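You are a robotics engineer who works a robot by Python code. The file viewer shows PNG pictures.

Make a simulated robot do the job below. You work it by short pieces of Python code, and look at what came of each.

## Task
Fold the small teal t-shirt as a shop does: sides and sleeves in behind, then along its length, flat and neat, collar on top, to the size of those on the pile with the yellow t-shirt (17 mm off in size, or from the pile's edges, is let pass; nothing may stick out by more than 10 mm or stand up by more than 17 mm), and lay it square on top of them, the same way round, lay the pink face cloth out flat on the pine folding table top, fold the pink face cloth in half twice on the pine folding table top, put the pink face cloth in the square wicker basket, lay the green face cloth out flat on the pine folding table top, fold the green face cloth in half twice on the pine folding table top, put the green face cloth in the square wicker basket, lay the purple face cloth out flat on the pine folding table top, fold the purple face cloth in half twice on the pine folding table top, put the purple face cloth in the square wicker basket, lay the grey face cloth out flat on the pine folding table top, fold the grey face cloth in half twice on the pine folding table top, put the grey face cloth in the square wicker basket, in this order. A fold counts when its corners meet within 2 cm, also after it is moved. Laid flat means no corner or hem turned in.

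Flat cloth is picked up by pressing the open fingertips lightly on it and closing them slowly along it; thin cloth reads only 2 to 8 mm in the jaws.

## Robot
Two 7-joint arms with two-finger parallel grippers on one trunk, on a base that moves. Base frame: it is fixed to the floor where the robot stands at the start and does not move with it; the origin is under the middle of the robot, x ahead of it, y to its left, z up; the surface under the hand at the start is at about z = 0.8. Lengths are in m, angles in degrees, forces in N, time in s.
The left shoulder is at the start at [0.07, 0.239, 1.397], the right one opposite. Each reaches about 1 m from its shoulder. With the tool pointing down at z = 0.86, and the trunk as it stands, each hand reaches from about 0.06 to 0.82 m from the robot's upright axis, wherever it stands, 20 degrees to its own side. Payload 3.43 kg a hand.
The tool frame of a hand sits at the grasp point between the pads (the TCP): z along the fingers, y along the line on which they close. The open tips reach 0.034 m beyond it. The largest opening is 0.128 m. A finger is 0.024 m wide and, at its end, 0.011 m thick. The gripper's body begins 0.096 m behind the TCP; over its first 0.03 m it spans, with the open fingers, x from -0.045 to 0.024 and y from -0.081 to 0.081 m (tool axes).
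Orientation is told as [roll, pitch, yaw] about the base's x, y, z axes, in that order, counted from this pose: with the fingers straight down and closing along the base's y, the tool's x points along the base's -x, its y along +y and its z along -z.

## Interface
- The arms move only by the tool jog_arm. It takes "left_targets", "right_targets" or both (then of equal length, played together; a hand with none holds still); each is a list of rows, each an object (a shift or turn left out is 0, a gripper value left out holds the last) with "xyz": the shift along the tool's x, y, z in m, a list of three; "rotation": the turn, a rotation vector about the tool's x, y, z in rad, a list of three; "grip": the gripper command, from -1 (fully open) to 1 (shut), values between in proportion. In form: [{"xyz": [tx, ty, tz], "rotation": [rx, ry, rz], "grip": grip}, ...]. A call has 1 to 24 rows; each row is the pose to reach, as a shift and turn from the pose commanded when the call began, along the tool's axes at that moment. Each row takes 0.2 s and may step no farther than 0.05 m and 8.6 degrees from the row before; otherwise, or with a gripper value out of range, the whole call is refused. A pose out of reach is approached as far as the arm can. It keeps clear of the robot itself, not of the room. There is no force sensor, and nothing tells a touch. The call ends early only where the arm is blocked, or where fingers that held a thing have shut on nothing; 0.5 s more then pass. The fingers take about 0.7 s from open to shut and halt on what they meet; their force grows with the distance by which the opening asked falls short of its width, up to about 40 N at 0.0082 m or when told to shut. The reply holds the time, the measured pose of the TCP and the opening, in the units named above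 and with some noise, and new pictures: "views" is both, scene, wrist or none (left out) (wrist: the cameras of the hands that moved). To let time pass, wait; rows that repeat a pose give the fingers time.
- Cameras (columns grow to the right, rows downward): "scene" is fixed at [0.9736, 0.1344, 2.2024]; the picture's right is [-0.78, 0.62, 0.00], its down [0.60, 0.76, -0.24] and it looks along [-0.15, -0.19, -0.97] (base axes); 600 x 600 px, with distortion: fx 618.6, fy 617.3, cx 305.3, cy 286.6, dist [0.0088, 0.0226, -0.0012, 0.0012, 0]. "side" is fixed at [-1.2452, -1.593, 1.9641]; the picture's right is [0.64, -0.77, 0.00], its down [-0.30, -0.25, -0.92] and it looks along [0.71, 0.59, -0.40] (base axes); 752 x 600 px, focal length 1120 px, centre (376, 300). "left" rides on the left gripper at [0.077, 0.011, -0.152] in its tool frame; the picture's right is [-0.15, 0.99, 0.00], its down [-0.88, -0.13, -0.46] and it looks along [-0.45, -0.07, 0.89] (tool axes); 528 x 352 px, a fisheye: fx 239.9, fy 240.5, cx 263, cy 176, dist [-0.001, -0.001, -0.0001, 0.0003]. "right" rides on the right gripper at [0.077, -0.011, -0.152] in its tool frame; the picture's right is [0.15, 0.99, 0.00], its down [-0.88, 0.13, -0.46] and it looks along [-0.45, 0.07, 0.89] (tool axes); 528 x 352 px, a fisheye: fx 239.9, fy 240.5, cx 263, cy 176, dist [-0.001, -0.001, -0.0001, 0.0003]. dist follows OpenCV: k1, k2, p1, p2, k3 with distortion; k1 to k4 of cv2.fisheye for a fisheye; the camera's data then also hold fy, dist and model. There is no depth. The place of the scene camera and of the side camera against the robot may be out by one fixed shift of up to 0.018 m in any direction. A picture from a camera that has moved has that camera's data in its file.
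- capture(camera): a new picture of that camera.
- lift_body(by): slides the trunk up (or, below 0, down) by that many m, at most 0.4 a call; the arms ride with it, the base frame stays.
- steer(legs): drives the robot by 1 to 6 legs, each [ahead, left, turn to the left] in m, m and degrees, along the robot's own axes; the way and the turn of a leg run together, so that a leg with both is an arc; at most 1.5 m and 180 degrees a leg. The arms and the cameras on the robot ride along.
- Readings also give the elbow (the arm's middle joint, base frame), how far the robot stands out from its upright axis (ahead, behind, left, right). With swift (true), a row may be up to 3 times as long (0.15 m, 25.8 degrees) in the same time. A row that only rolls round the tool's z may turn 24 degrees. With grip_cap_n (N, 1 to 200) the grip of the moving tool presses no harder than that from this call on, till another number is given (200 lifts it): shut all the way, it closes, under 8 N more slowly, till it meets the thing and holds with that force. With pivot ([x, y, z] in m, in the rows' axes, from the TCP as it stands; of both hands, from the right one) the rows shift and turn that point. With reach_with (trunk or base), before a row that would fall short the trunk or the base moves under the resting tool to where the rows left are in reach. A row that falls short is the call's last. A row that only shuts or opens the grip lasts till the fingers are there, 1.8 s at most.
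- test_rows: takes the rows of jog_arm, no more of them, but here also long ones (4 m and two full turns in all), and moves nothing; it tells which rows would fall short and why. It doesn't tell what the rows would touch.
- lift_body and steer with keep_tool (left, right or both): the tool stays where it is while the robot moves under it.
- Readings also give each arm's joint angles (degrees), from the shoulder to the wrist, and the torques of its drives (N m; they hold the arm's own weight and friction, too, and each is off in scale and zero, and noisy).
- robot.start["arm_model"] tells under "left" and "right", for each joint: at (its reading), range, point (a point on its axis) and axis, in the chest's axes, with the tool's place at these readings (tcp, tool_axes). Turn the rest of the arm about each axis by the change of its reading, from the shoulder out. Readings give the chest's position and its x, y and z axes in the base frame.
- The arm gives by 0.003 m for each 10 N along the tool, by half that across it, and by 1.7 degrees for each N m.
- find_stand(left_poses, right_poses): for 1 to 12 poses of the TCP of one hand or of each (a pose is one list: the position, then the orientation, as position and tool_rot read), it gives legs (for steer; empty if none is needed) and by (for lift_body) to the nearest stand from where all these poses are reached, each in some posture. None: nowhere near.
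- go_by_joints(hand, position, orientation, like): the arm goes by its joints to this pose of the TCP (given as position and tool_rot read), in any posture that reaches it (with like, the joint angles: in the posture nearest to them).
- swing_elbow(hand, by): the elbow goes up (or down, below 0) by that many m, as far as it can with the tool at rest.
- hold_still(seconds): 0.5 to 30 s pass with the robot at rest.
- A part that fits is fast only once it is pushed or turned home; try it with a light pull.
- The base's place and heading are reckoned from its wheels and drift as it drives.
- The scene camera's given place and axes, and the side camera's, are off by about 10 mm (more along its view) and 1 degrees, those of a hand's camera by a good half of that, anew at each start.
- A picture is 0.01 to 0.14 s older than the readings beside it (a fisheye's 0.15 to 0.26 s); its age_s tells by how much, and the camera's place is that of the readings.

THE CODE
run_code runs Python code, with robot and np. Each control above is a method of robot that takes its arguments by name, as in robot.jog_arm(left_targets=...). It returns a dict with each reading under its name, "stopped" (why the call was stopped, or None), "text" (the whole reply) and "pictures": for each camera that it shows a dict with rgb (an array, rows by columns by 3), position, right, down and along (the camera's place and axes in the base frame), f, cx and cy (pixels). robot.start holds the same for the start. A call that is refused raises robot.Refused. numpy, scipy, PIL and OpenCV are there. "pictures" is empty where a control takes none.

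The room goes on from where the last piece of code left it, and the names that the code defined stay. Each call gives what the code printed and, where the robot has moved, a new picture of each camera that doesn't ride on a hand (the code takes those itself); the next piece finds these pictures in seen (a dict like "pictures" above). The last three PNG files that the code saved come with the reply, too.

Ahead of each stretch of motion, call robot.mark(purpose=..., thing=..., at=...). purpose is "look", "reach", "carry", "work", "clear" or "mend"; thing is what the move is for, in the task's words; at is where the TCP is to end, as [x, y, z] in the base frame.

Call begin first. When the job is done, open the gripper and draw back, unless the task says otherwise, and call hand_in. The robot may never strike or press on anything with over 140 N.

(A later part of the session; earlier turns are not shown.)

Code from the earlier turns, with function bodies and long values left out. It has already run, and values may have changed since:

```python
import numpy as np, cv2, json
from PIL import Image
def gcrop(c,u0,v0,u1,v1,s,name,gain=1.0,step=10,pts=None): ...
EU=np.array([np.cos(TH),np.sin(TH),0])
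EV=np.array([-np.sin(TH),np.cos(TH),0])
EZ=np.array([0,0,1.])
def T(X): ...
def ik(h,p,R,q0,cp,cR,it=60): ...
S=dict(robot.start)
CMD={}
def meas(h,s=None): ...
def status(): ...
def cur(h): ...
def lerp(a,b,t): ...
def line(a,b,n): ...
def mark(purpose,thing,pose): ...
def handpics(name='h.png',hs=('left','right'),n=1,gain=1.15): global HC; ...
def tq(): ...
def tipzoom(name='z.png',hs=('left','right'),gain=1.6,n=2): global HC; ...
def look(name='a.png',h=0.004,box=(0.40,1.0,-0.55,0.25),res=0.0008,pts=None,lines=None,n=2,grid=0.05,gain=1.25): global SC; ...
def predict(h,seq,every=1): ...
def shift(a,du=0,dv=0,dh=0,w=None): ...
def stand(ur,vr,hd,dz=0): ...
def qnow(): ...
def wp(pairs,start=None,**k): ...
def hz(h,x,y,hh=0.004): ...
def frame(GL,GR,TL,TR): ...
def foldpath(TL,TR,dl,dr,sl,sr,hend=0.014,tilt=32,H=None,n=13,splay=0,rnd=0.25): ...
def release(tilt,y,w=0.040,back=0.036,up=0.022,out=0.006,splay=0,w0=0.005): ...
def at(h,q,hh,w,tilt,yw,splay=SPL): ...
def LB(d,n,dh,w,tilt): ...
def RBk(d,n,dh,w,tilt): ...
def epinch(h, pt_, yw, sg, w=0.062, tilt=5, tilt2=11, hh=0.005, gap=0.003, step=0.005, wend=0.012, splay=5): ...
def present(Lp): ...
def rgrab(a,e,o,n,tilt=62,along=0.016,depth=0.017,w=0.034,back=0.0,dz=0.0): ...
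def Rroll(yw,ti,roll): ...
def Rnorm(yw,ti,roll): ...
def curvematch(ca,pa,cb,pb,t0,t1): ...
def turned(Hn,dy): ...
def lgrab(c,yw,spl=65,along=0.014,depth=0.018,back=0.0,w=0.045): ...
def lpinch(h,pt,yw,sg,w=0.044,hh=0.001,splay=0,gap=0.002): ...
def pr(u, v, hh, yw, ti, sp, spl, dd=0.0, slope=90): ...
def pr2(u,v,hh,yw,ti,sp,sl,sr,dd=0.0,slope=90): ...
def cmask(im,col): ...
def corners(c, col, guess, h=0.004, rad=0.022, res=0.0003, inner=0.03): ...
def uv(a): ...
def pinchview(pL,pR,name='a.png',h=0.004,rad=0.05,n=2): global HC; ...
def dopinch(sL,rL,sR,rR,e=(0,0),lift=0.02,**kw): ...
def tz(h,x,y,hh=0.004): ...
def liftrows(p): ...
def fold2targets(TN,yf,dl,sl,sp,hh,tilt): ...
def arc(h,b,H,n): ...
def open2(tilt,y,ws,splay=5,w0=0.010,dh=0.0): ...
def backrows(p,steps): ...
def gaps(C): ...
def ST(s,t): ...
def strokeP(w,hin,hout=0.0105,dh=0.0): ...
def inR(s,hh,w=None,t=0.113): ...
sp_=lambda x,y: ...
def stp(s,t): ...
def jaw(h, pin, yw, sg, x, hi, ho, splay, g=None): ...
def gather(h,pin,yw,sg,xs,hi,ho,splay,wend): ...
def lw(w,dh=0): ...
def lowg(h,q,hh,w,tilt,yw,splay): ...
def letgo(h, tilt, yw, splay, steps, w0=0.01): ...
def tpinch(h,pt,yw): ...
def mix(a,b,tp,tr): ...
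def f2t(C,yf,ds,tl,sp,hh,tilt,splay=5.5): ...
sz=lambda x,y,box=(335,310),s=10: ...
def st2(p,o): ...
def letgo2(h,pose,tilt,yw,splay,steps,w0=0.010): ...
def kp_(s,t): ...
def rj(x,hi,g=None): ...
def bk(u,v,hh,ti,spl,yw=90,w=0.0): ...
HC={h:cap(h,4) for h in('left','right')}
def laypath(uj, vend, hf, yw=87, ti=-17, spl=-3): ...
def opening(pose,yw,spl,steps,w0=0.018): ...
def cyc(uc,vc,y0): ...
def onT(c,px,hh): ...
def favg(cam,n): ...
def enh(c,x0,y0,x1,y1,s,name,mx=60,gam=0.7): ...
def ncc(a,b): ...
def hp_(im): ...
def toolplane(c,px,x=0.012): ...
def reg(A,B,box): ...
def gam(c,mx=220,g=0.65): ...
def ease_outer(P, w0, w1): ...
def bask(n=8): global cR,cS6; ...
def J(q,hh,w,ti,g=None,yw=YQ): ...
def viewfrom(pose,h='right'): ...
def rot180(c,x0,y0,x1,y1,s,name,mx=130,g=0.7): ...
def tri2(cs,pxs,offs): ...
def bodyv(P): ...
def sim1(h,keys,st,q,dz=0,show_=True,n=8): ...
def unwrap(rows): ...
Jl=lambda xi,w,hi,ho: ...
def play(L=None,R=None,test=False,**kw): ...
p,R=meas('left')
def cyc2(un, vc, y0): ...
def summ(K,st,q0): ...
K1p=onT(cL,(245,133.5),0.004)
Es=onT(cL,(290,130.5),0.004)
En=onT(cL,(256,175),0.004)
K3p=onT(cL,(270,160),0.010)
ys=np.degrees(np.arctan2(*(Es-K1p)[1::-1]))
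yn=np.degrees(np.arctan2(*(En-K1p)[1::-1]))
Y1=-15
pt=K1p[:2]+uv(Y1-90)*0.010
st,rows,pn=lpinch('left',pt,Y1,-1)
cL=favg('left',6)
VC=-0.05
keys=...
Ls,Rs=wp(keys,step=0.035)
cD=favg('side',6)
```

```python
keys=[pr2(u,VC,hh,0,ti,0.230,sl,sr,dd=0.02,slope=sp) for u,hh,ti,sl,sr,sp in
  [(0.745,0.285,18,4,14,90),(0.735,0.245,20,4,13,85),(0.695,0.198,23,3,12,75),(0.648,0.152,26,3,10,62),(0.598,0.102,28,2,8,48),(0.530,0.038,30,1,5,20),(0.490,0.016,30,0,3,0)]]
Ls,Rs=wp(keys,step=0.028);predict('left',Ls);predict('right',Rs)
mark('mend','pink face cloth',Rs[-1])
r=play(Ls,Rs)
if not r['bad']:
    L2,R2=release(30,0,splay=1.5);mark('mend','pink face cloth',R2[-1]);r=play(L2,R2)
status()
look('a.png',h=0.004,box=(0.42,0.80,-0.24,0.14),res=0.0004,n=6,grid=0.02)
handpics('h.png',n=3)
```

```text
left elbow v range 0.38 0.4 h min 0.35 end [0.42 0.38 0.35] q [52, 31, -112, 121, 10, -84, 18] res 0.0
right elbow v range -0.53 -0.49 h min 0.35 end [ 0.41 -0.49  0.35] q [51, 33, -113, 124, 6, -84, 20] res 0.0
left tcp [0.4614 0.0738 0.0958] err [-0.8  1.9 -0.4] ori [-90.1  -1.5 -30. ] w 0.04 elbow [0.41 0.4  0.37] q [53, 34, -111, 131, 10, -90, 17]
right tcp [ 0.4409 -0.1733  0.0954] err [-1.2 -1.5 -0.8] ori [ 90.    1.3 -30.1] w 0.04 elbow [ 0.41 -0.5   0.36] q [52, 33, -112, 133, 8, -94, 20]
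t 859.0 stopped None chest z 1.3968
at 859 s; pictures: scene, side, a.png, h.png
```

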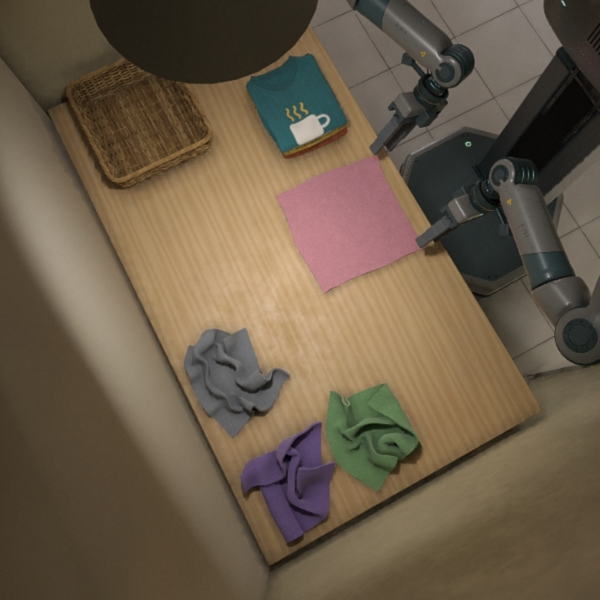

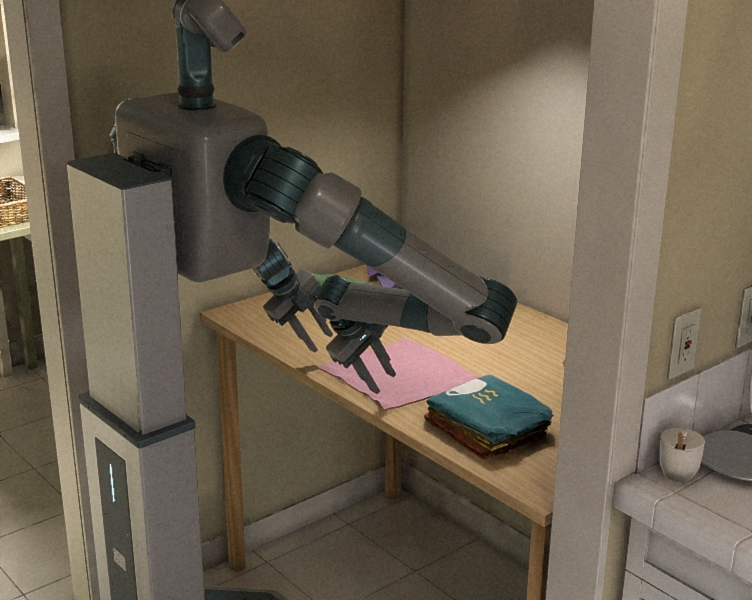

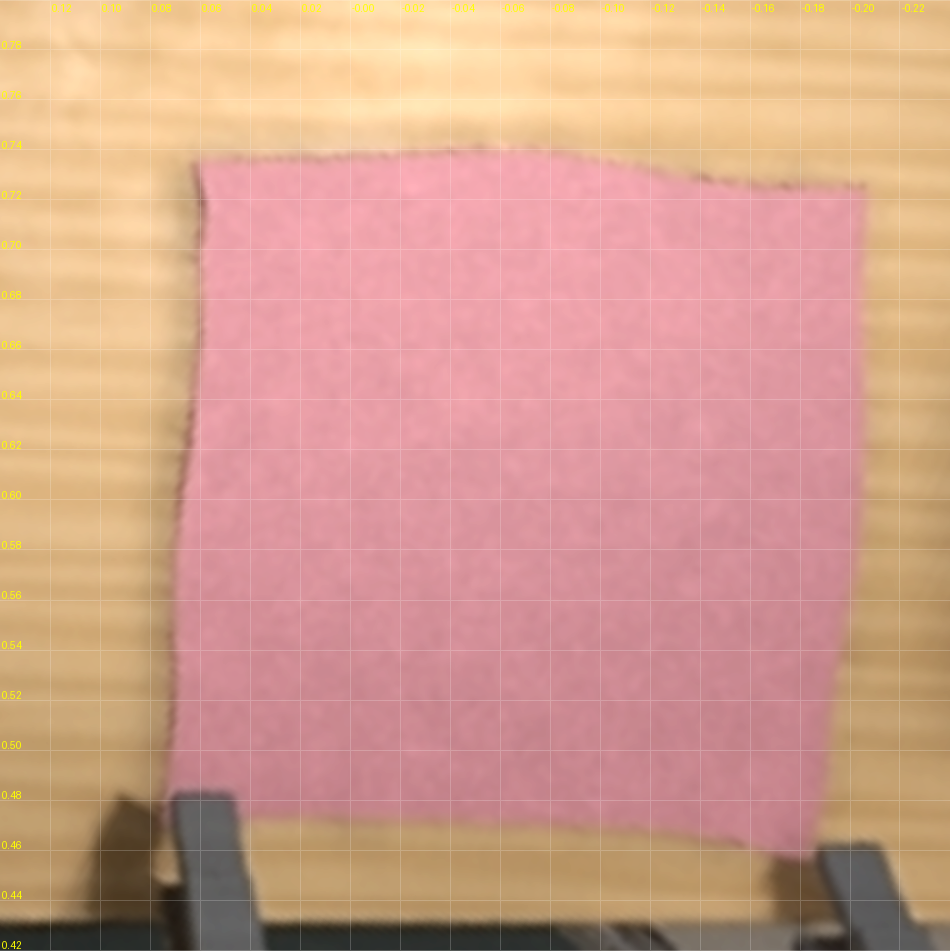

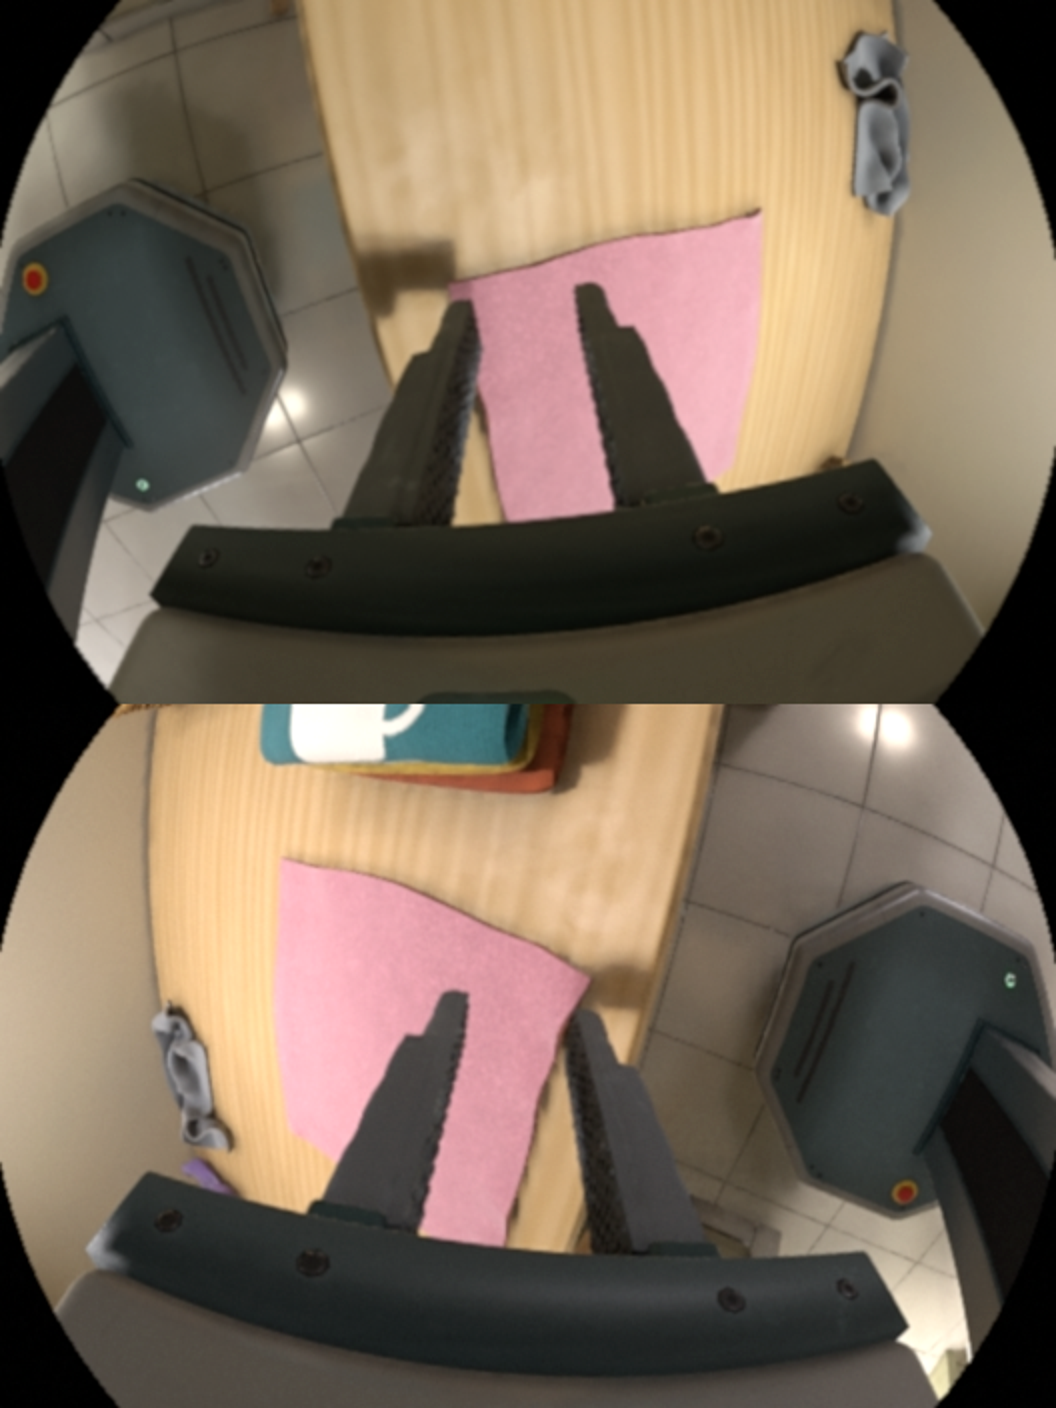

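```python
NL=hz('left',448,284,0.005);NR=hz('right',592,979-704,0.004);FL=hz('left',761,209,0.008);FR=hz('right',281,857-704,0.004);print(NL,NR,FL,FR,np.linalg.norm((NL-NR)[:2]),np.linalg.norm((FL-FR)[:2]))
FLs=np.array([0.733,0.061]);FRs=np.array([0.724,-0.207])
def farp(FL,FR,ins=0.013):
    e1,e2,y=frame(np.array([*FL[:2],0]),np.array([*FR[:2],0]),0,0)
    a=lpinch('left',FL[:2]-e2*ins,y,1);b=lpinch('right',FR[:2]+e2*ins,y,1);return a,b,y
a,b,y=farp(FLs,FRs)
Ls,Rs=wp([(shift(lerp(cur('left'),a[0],0.45),dh=0.04),shift(lerp(cur('right'),b[0],0.45),dh=0.04)),(shift(a[0],dh=0.035),shift(b[0],dh=0.035))],step=0.04)
predict('left',Ls+[a[0]]+a[1]);predict('right',Rs+[b[0]]+b[1])
mark('mend','pink face cloth',b[0])
r=play(Ls,Rs);status()
tipzoom('z.png',n=4,gain=1.1)
```

```text
[0.46728007 0.07472602 0.005     ] [ 0.45173069 -0.18252263  0.004     ] [0.72965722 0.06084139 0.008     ] [ 0.72034428 -0.20851446  0.004     ] 0.2577181590196684 0.26951679624380653
left elbow v range 0.24 0.4 h min 0.38 end [0.5  0.25 0.42] q [65, 12, -99, 55, 83, -71, -47] res 0.0002
right elbow v range -0.51 -0.39 h min 0.37 end [ 0.5  -0.4   0.42] q [65, 19, -99, 62, 83, -70, -42] res 0.0002
left tcp [0.7152 0.0495 0.0679] err [-0.2  0.9 -0.1] ori [-91.7   0.1   5.4] w 0.0429 elbow [0.51 0.27 0.43] q [67, 15, -97, 62, 80, -73, -43]
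right tcp [ 0.7066 -0.1945  0.0679] err [-0.7 -1.1 -0.1] ori [88.1  0.2  5. ] w 0.0432 elbow [ 0.5  -0.42  0.44] q [67, 22, -97, 68, 79, -71, -38]
t 861.2 stopped None chest z 1.397
at 861 s; pictures: scene, side, z.png
```

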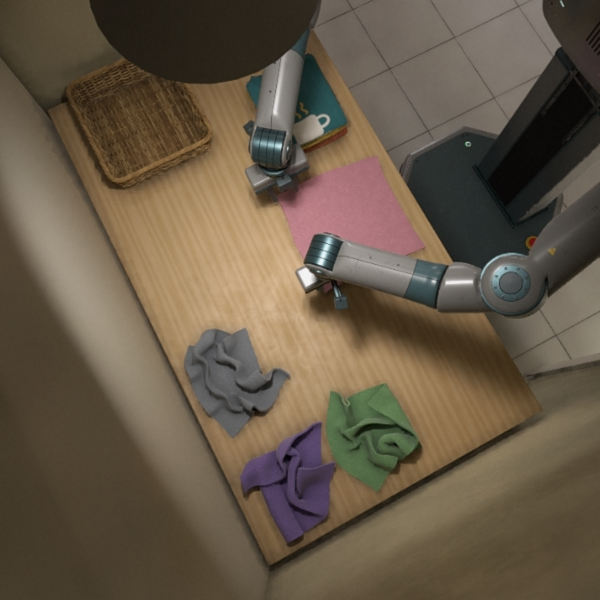

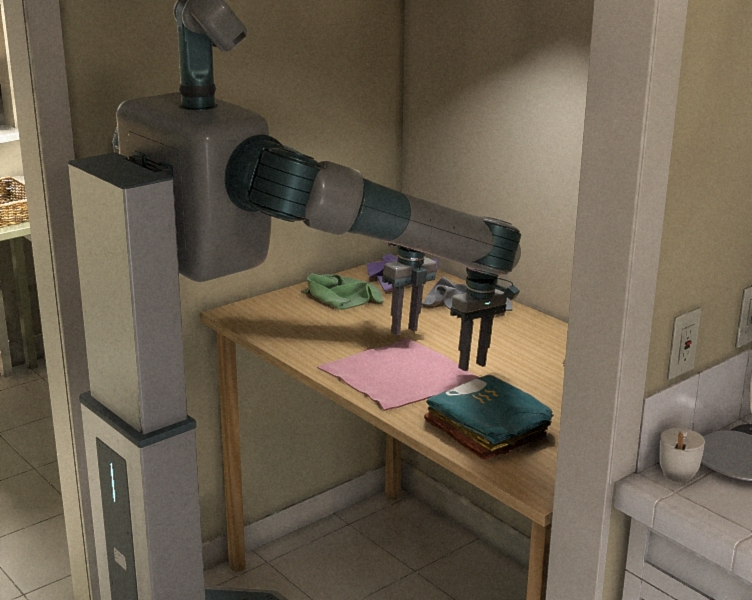

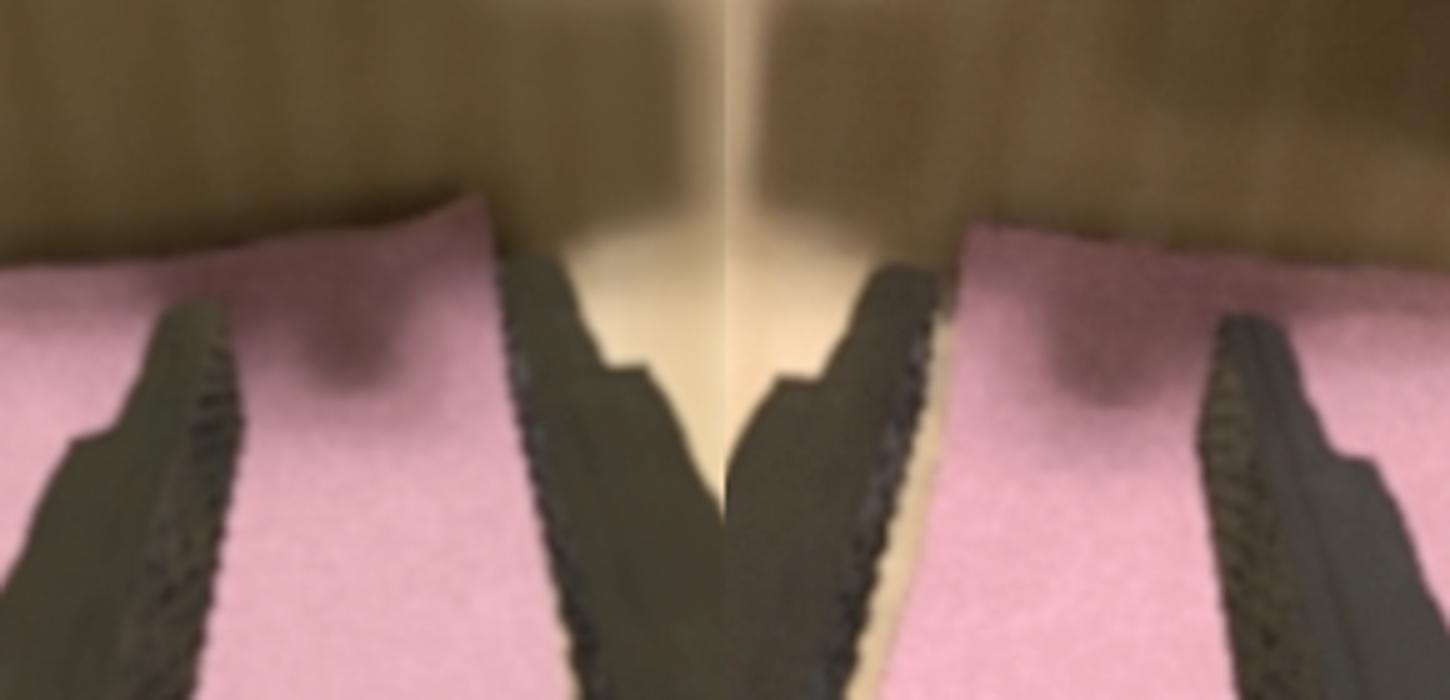

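```python
FL=onT(HC['left'],(286.5,128.5),0.008);FR=onT(HC['right'],(238.5,134.3),0.004);print(FL,FR,np.linalg.norm((FL-FR)[:2]))
a,b,y=farp(FL,FR)
mark('work','pink face cloth',b[1][-1])
r=dopinch(a[0],a[1],b[0],b[1],e=(-0.004,0),lift=0.02,grip_cap_n=20)
if not r['bad'] and min(S['left_width'],S['right_width'])>0.002:
    (Ls,Rs),y=foldpath(NL,NR,0.050,0.050,0.004,0.019,hend=0.036,tilt=28,H=0.085,n=12)
    predict('left',Ls);predict('right',Rs)
    mark('work','pink face cloth',Rs[-1]);r=play(Ls,Rs)
status()
HC={h:favg(h,6) for h in('left','right')}
gcrop(gam(HC['left'],230,0.8),190,100,320,210,8,'l.png',1.0,5);gcrop(gam(HC['right'],230,0.8),200,100,330,210,8,'r.png',1.0,5)
cD=favg('side',6);gcrop(gam(cD,220,0.8),300,320,470,420,7,'d.png',1.0,10)
```

```text
[0.73262165 0.06333426 0.008     ] [ 0.71943347 -0.20710249  0.004     ] 0.27075812612091926
w 0.0026 0.0 None
left tcp [0.6933 0.0528 0.0547] err [0.1 0.7 0.4] ori [-92.9   0.5   8.2] w 0.0026 elbow [0.5  0.27 0.43] q [66, 15, -98, 63, 81, -73, -43]
right tcp [ 0.6807 -0.1939  0.0544] err [-0.6 -1.5  0.1] ori [87.   0.5  8. ] w 0.0 elbow [ 0.5  -0.42  0.43] q [66, 22, -97, 70, 80, -72, -36]
t 865.2 stopped None chest z 1.3967
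at 865 s; pictures: scene, side, l.png, r.png, d.png
```

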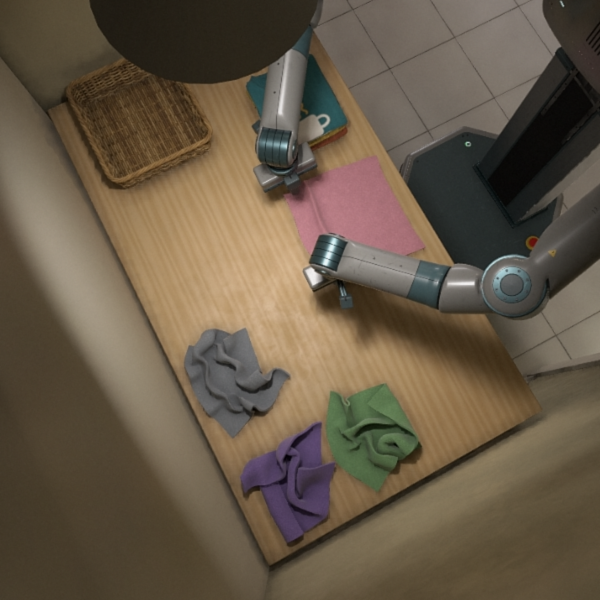

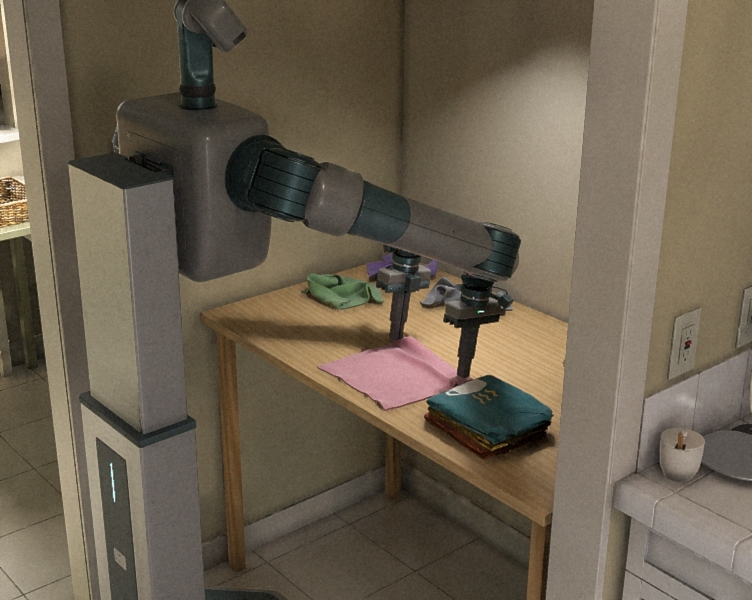

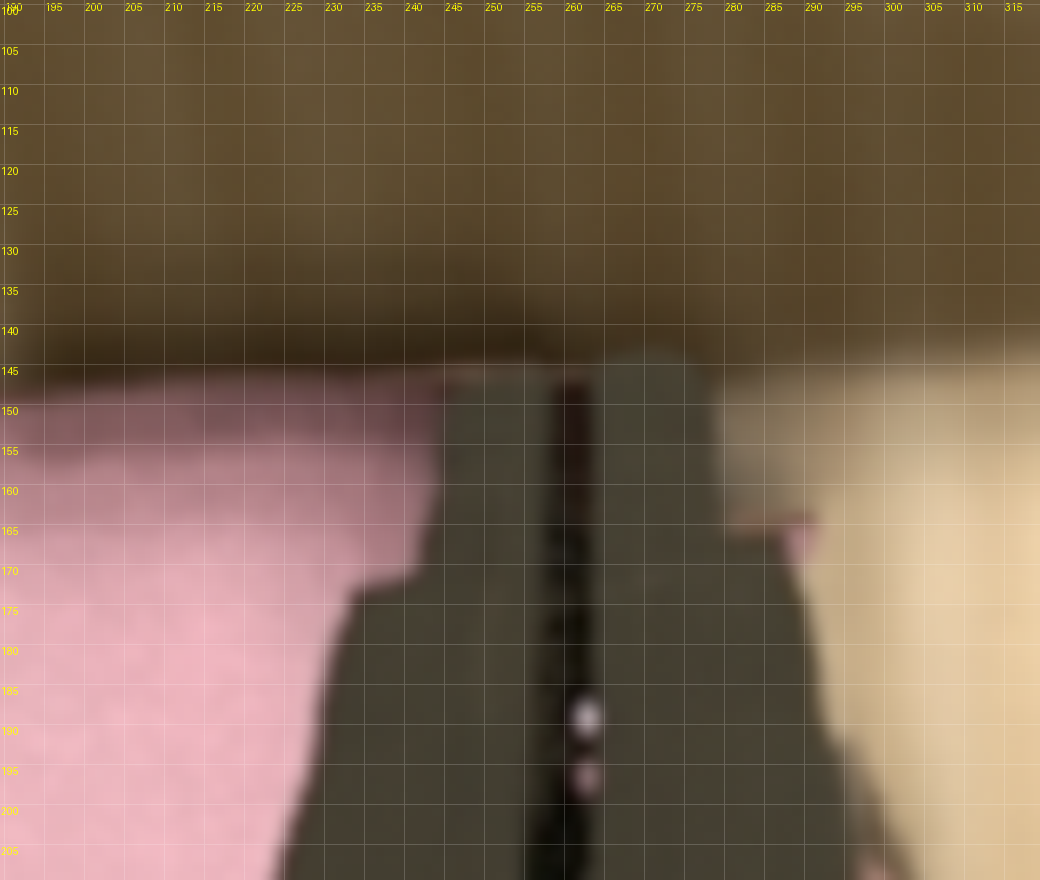

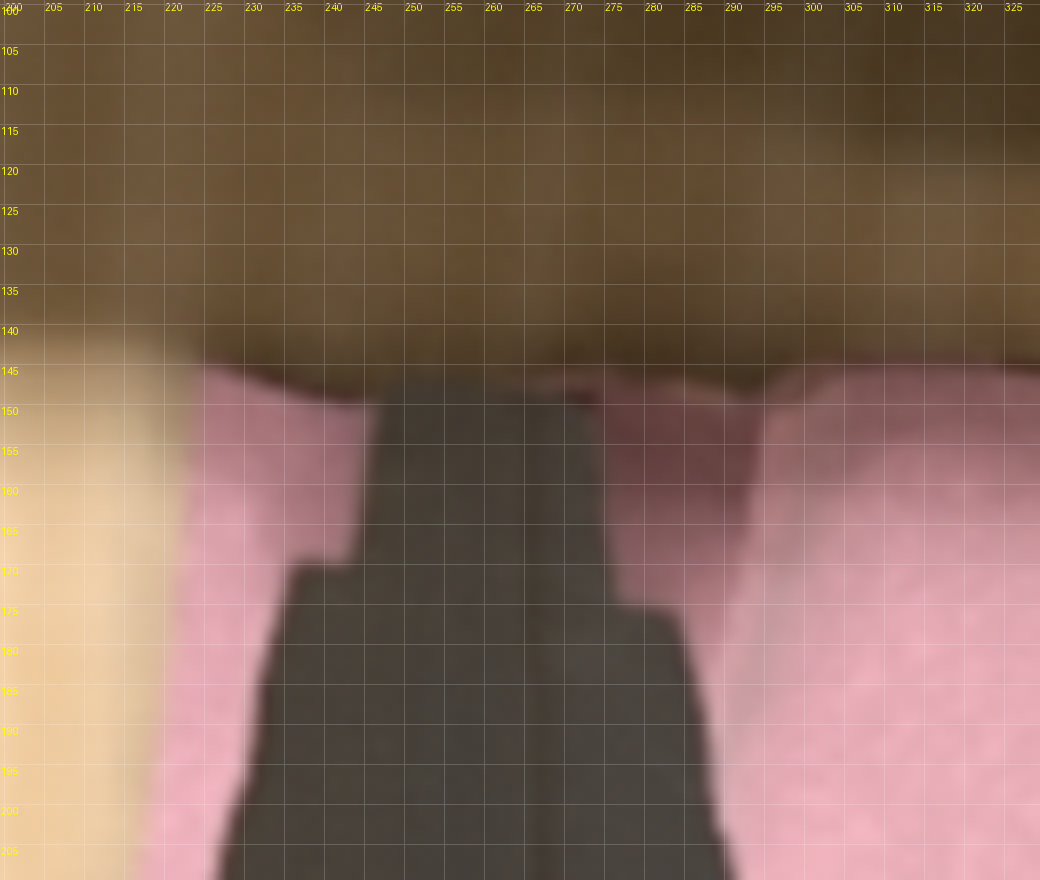

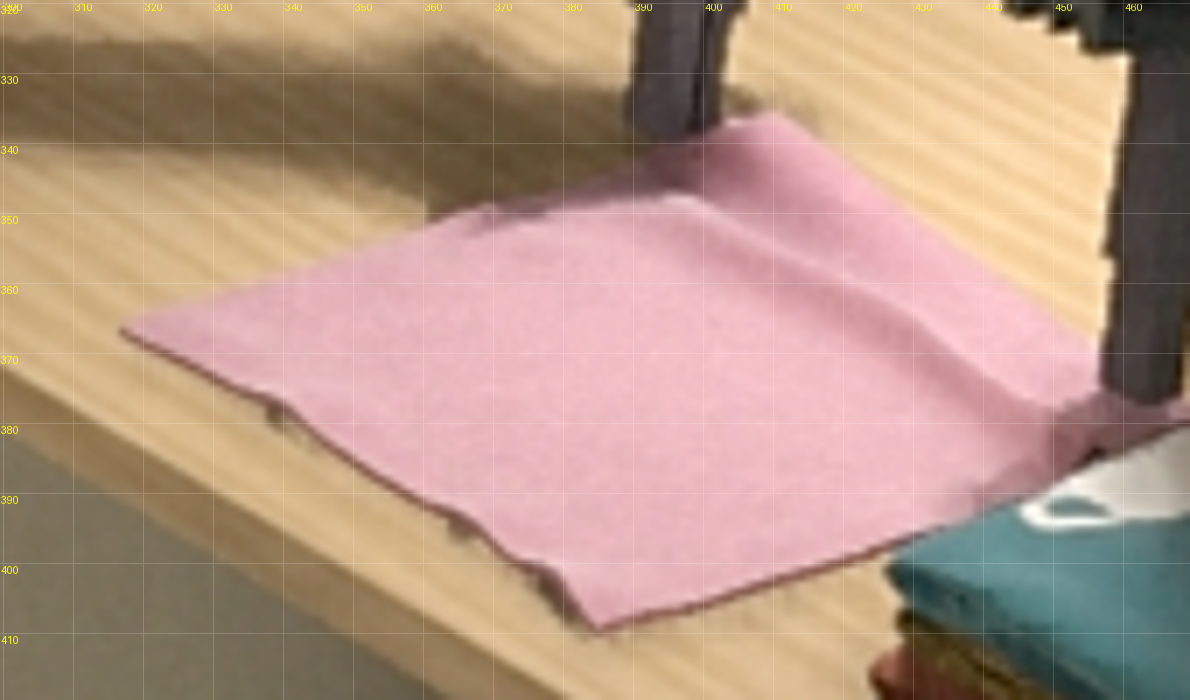

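```python
def cpinch(h,pt,yw,sg,w=0.044,gap=0.003,hi=0.0018,splay=0):
    e=uv(yw)*sg;pn=np.array(pt[:2])+e*(gap-w);xs=np.arange(w,0.011,-0.0045)
    d=np.interp(xs,[0.012,0.044],[0.0017,0.0025])
    st,rows=gather(h,pn,yw,sg,xs,hi,hi-d,splay,0.005);return st,rows,pn
FR=onT(HC['right'],(224,145),0.005);E_=onT(HC['right'],(219,190),0.005);print(FR,E_,onT(HC['right'],(297,150),0.012))
yw=-3
st,rows,pn=cpinch('right',FR[:2]+uv(yw+90)*0.013,yw,1)
P0=cur('right')
seq=[shift(lerp(P0,st,0.3),dh=0.006,w=0.03),shift(st,dh=0.018),shift(st,dh=0.018),shift(st,dh=0.008),st]+rows+[shift(rows[-1],dh=0.003),shift(rows[-1],-0.001,0,0.01),shift(rows[-1],-0.004,0,0.02)]
mark('mend','pink face cloth',rows[-1]);r=play(None,seq,grip_cap_n=20);status()
HC={h:favg(h,6) for h in('left','right')}
gcrop(gam(HC['left'],150,0.7),190,100,320,210,8,'l.png',1.0,5);gcrop(gam(HC['right'],150,0.7),200,100,330,210,8,'r.png',1.0,5)
cD=favg('side',6);gcrop(gam(cD,220,0.8),300,320,490,420,7,'d.png',1.0,10)
```

```text
[ 0.70257987 -0.20156956  0.005     ] [ 0.70575149 -0.15796391  0.005     ] [ 0.64178325 -0.20280336  0.012     ]
left tcp [0.6934 0.0533 0.0544] err [0.2 1.3 0.1] ori [-92.8   0.6   8.2] w 0.0026 elbow [0.5  0.27 0.43] q [67, 15, -98, 63, 81, -73, -43]
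right tcp [ 0.6649 -0.1883  0.0549] err [-0.6 -1.5 -0.2] ori [87.   0.5  8. ] w 0.0046 elbow [ 0.5  -0.43  0.43] q [66, 24, -98, 74, 80, -72, -33]
t 869.3 stopped None chest z 1.3954
at 869 s; pictures: scene, side, l.png, r.png, d.png
```

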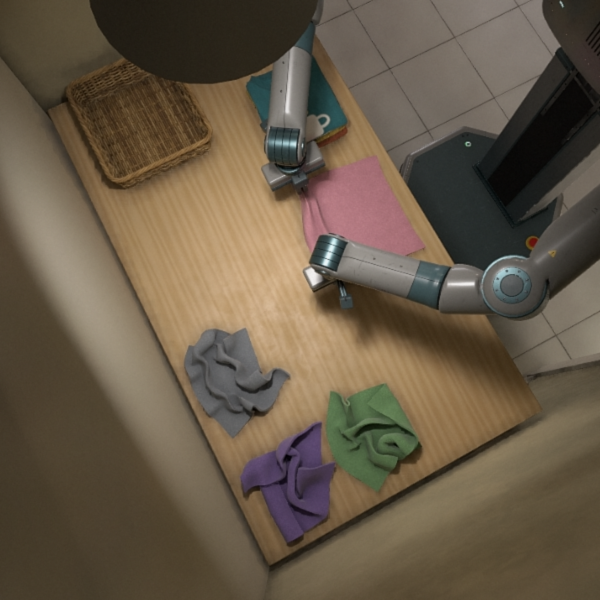

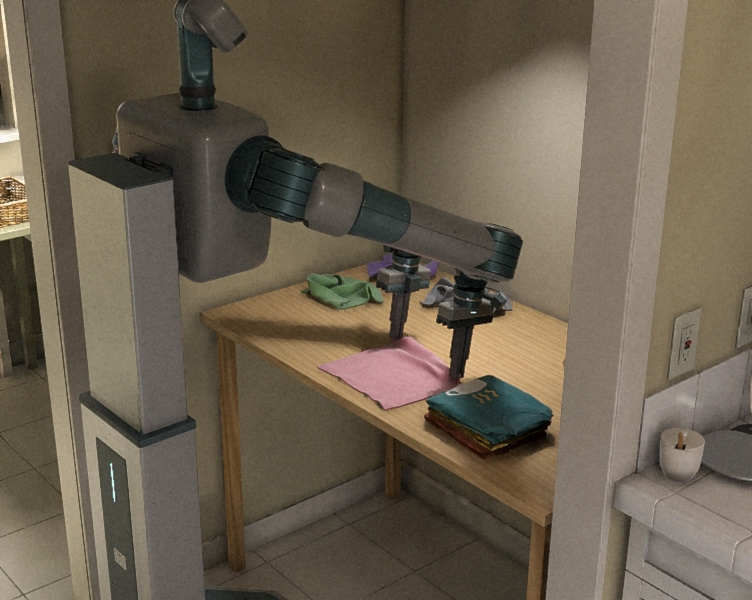

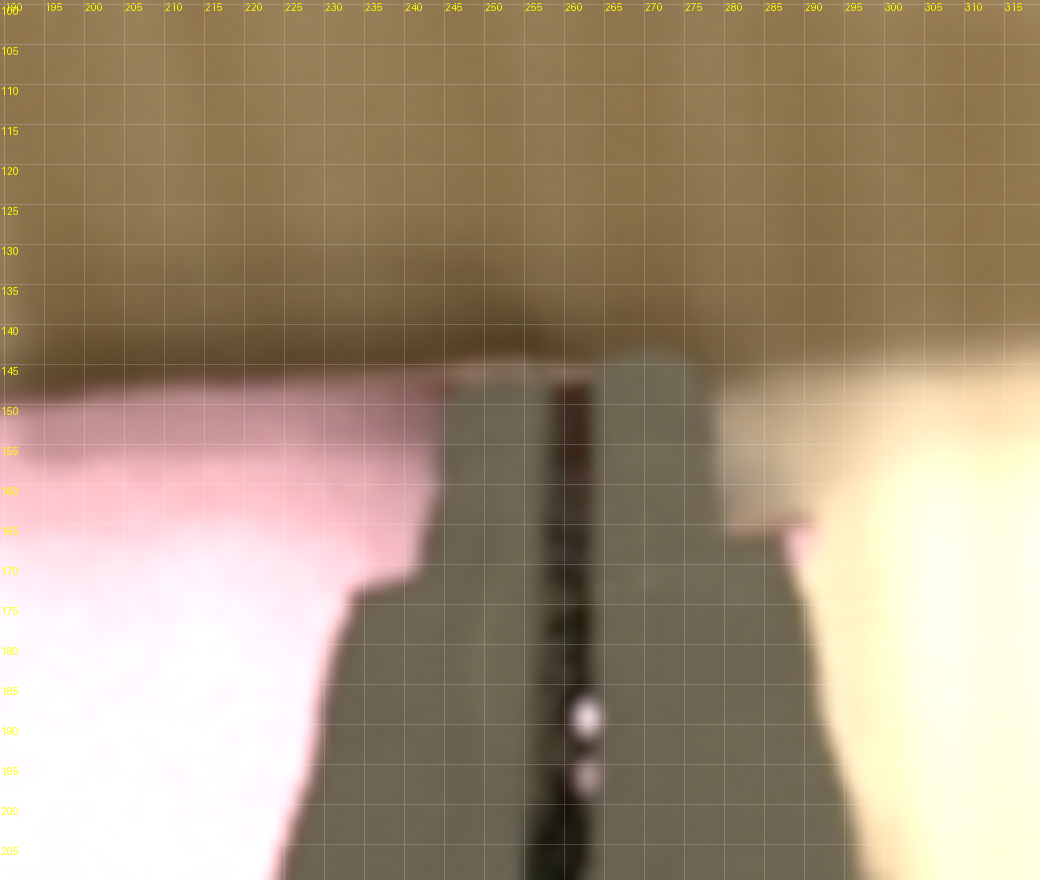

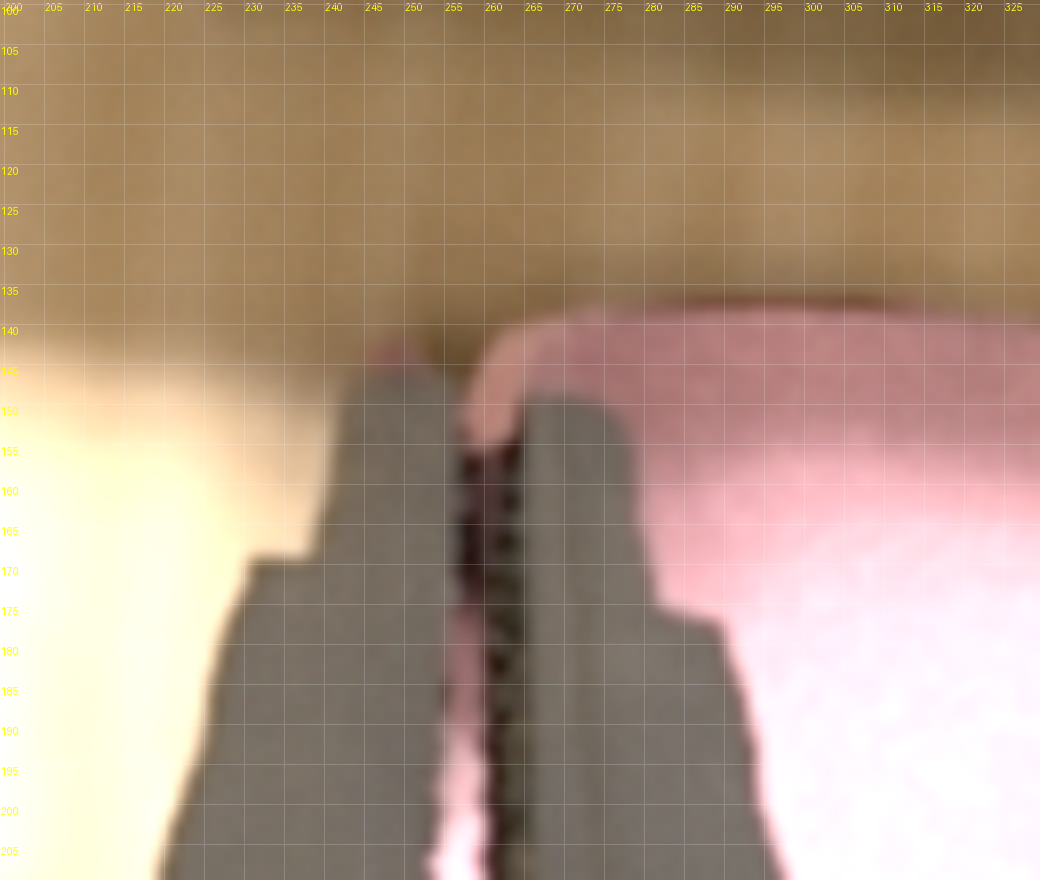

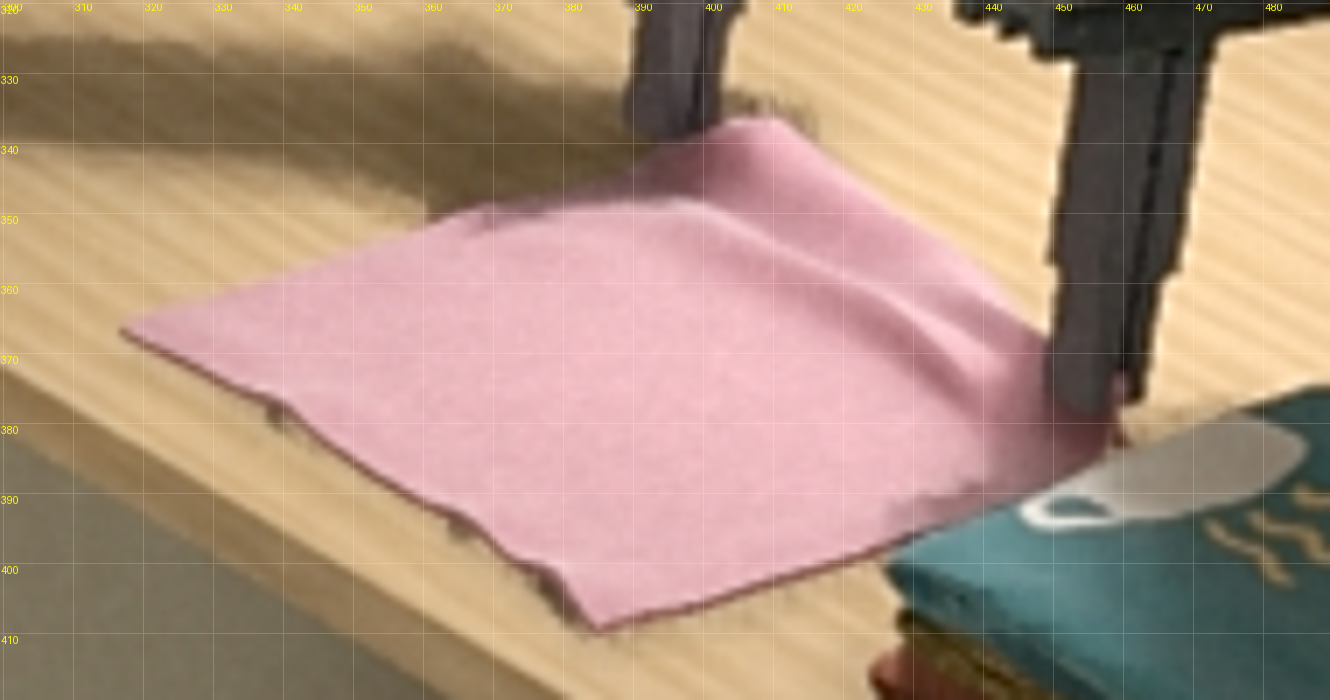

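```python
(Ls,Rs),y=foldpath(NL,NR,0.040,0.052,0.004,0.019,hend=0.040,tilt=28,H=0.082,n=12)
predict('left',Ls);predict('right',Rs)
mark('work','pink face cloth',Rs[-1]);r=play(Ls,Rs)
status()
HC={h:favg(h,6) for h in('left','right')}
gcrop(gam(HC['left'],230,0.8),170,100,320,220,7,'l.png',1.0,5);gcrop(gam(HC['right'],230,0.8),200,100,350,220,7,'r.png',1.0,5)
cD=favg('side',6);gcrop(gam(cD,220,0.8),300,320,470,420,7,'d.png',1.0,10)
```

```text
yaw -3.5 targets {'left': array([0.50696586, 0.06831991]), 'right': array([ 0.50478232, -0.16669465])} H 0.082
left elbow v range 0.3 0.4 h min 0.38 end [0.43 0.39 0.38] q [57, 33, -112, 124, 15, -82, 14] res 0.0
right elbow v range -0.5 -0.44 h min 0.38 end [ 0.44 -0.48  0.38] q [57, 30, -113, 123, 17, -88, 23] res 0.0
left tcp [0.4904 0.0705 0.0706] err [-0.6  1.3  0.6] ori [-92.9  -1.4 -27.9] w 0.0026 elbow [0.43 0.4  0.38] q [56, 33, -112, 124, 15, -83, 14]
right tcp [ 0.4875 -0.1665  0.07  ] err [-1.4 -0.8 -0. ] ori [ 87.2  -1.6 -28.1] w 0.0043 elbow [ 0.44 -0.48  0.38] q [56, 30, -113, 124, 16, -88, 23]
t 872.5 stopped None chest z 1.3959
at 873 s; pictures: scene, side, l.png, r.png, d.png
```

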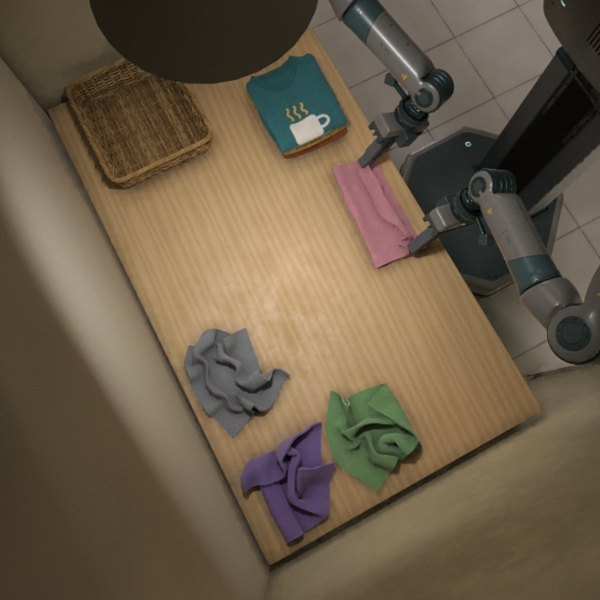

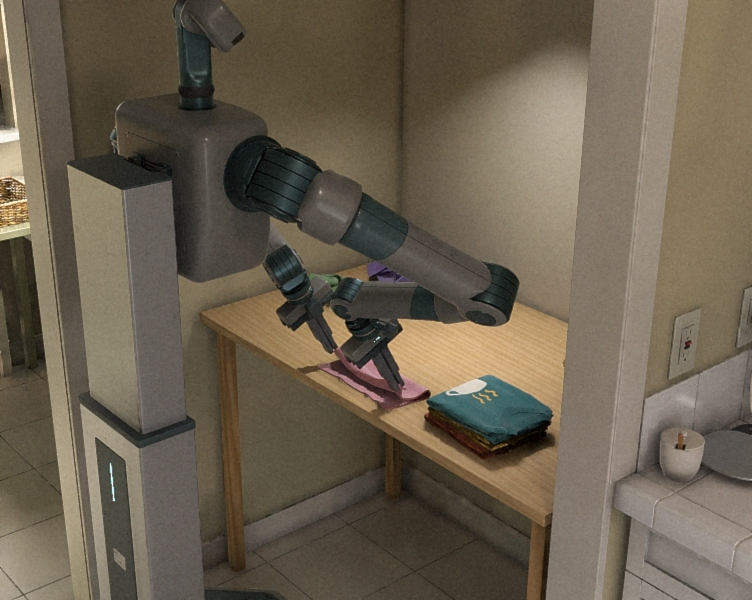

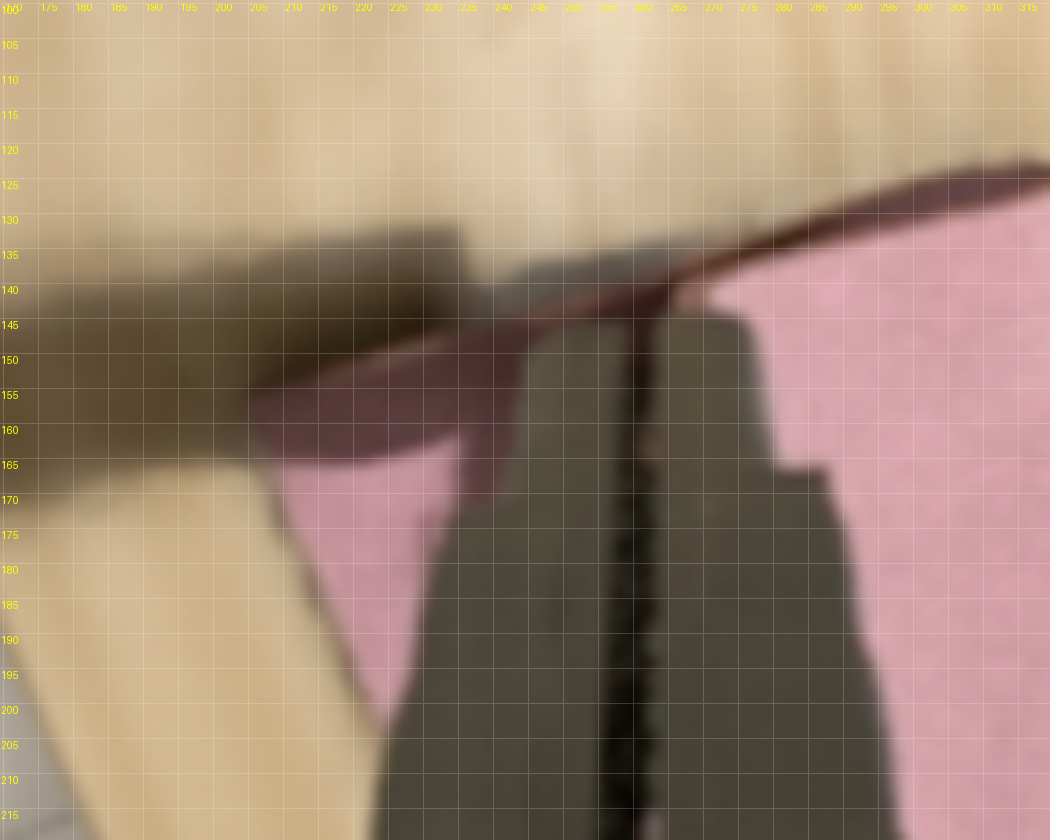

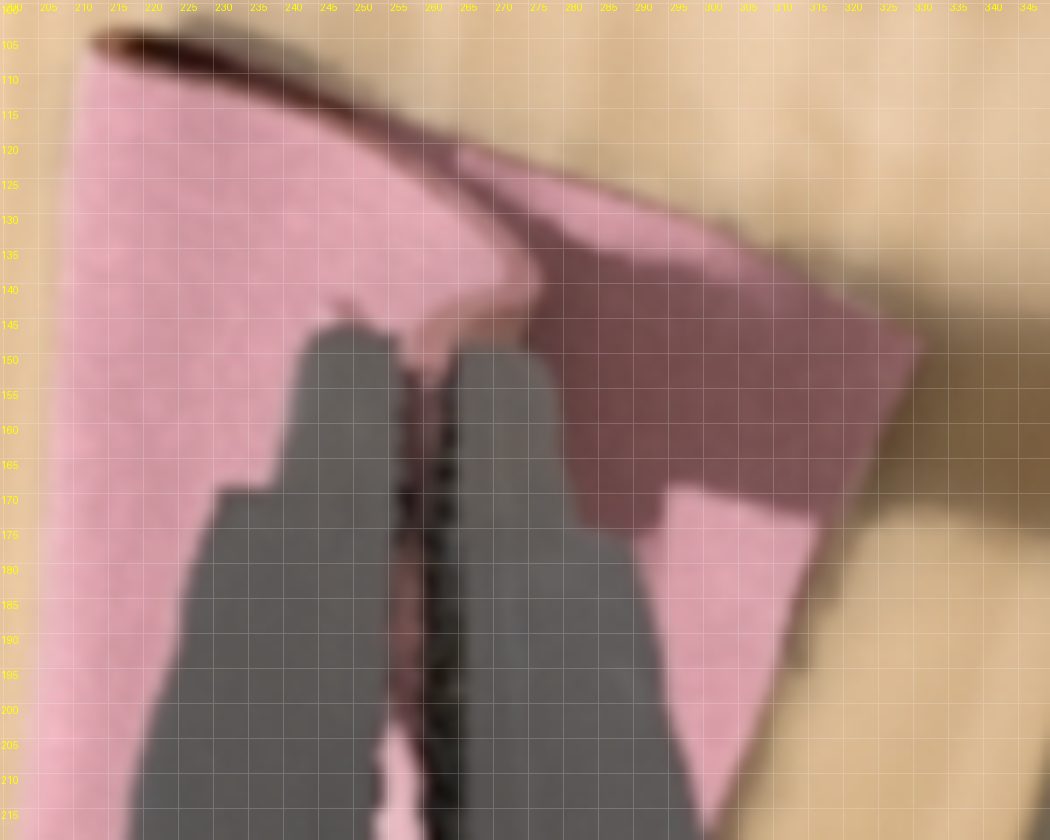

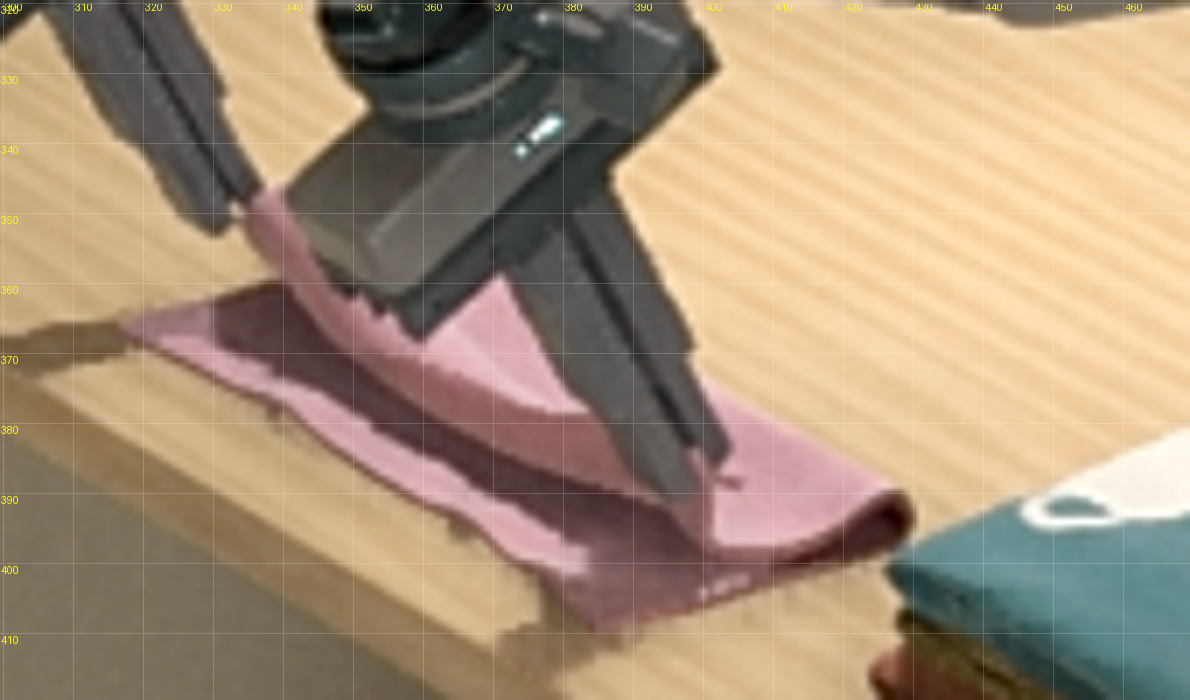

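```python
NL2=onT(HC['left'],(204,156.5),0.004);NR2=onT(HC['right'],(331,149),0.004);print(NL2,NR2,NL,NR)
Image.fromarray(np.vstack([gam(HC[h],230,0.8)['rgb'][60:260,150:420] for h in('left','right')])).resize((270*4,400*4),Image.BICUBIC).save('h.png')
look('a.png',h=0.012,box=(0.42,0.66,-0.24,0.14),res=0.0003,n=8,grid=0.02)
gcrop(gam(cD,220,0.8),320,335,360,375,22,'d.png',1.0,5)
```

```text
[0.46580806 0.07529796 0.004     ] [ 0.45364933 -0.18359431  0.004     ] [0.46728007 0.07472602 0.005     ] [ 0.45173069 -0.18252263  0.004     ]
at 873 s; pictures: h.png, a.png, d.png
```

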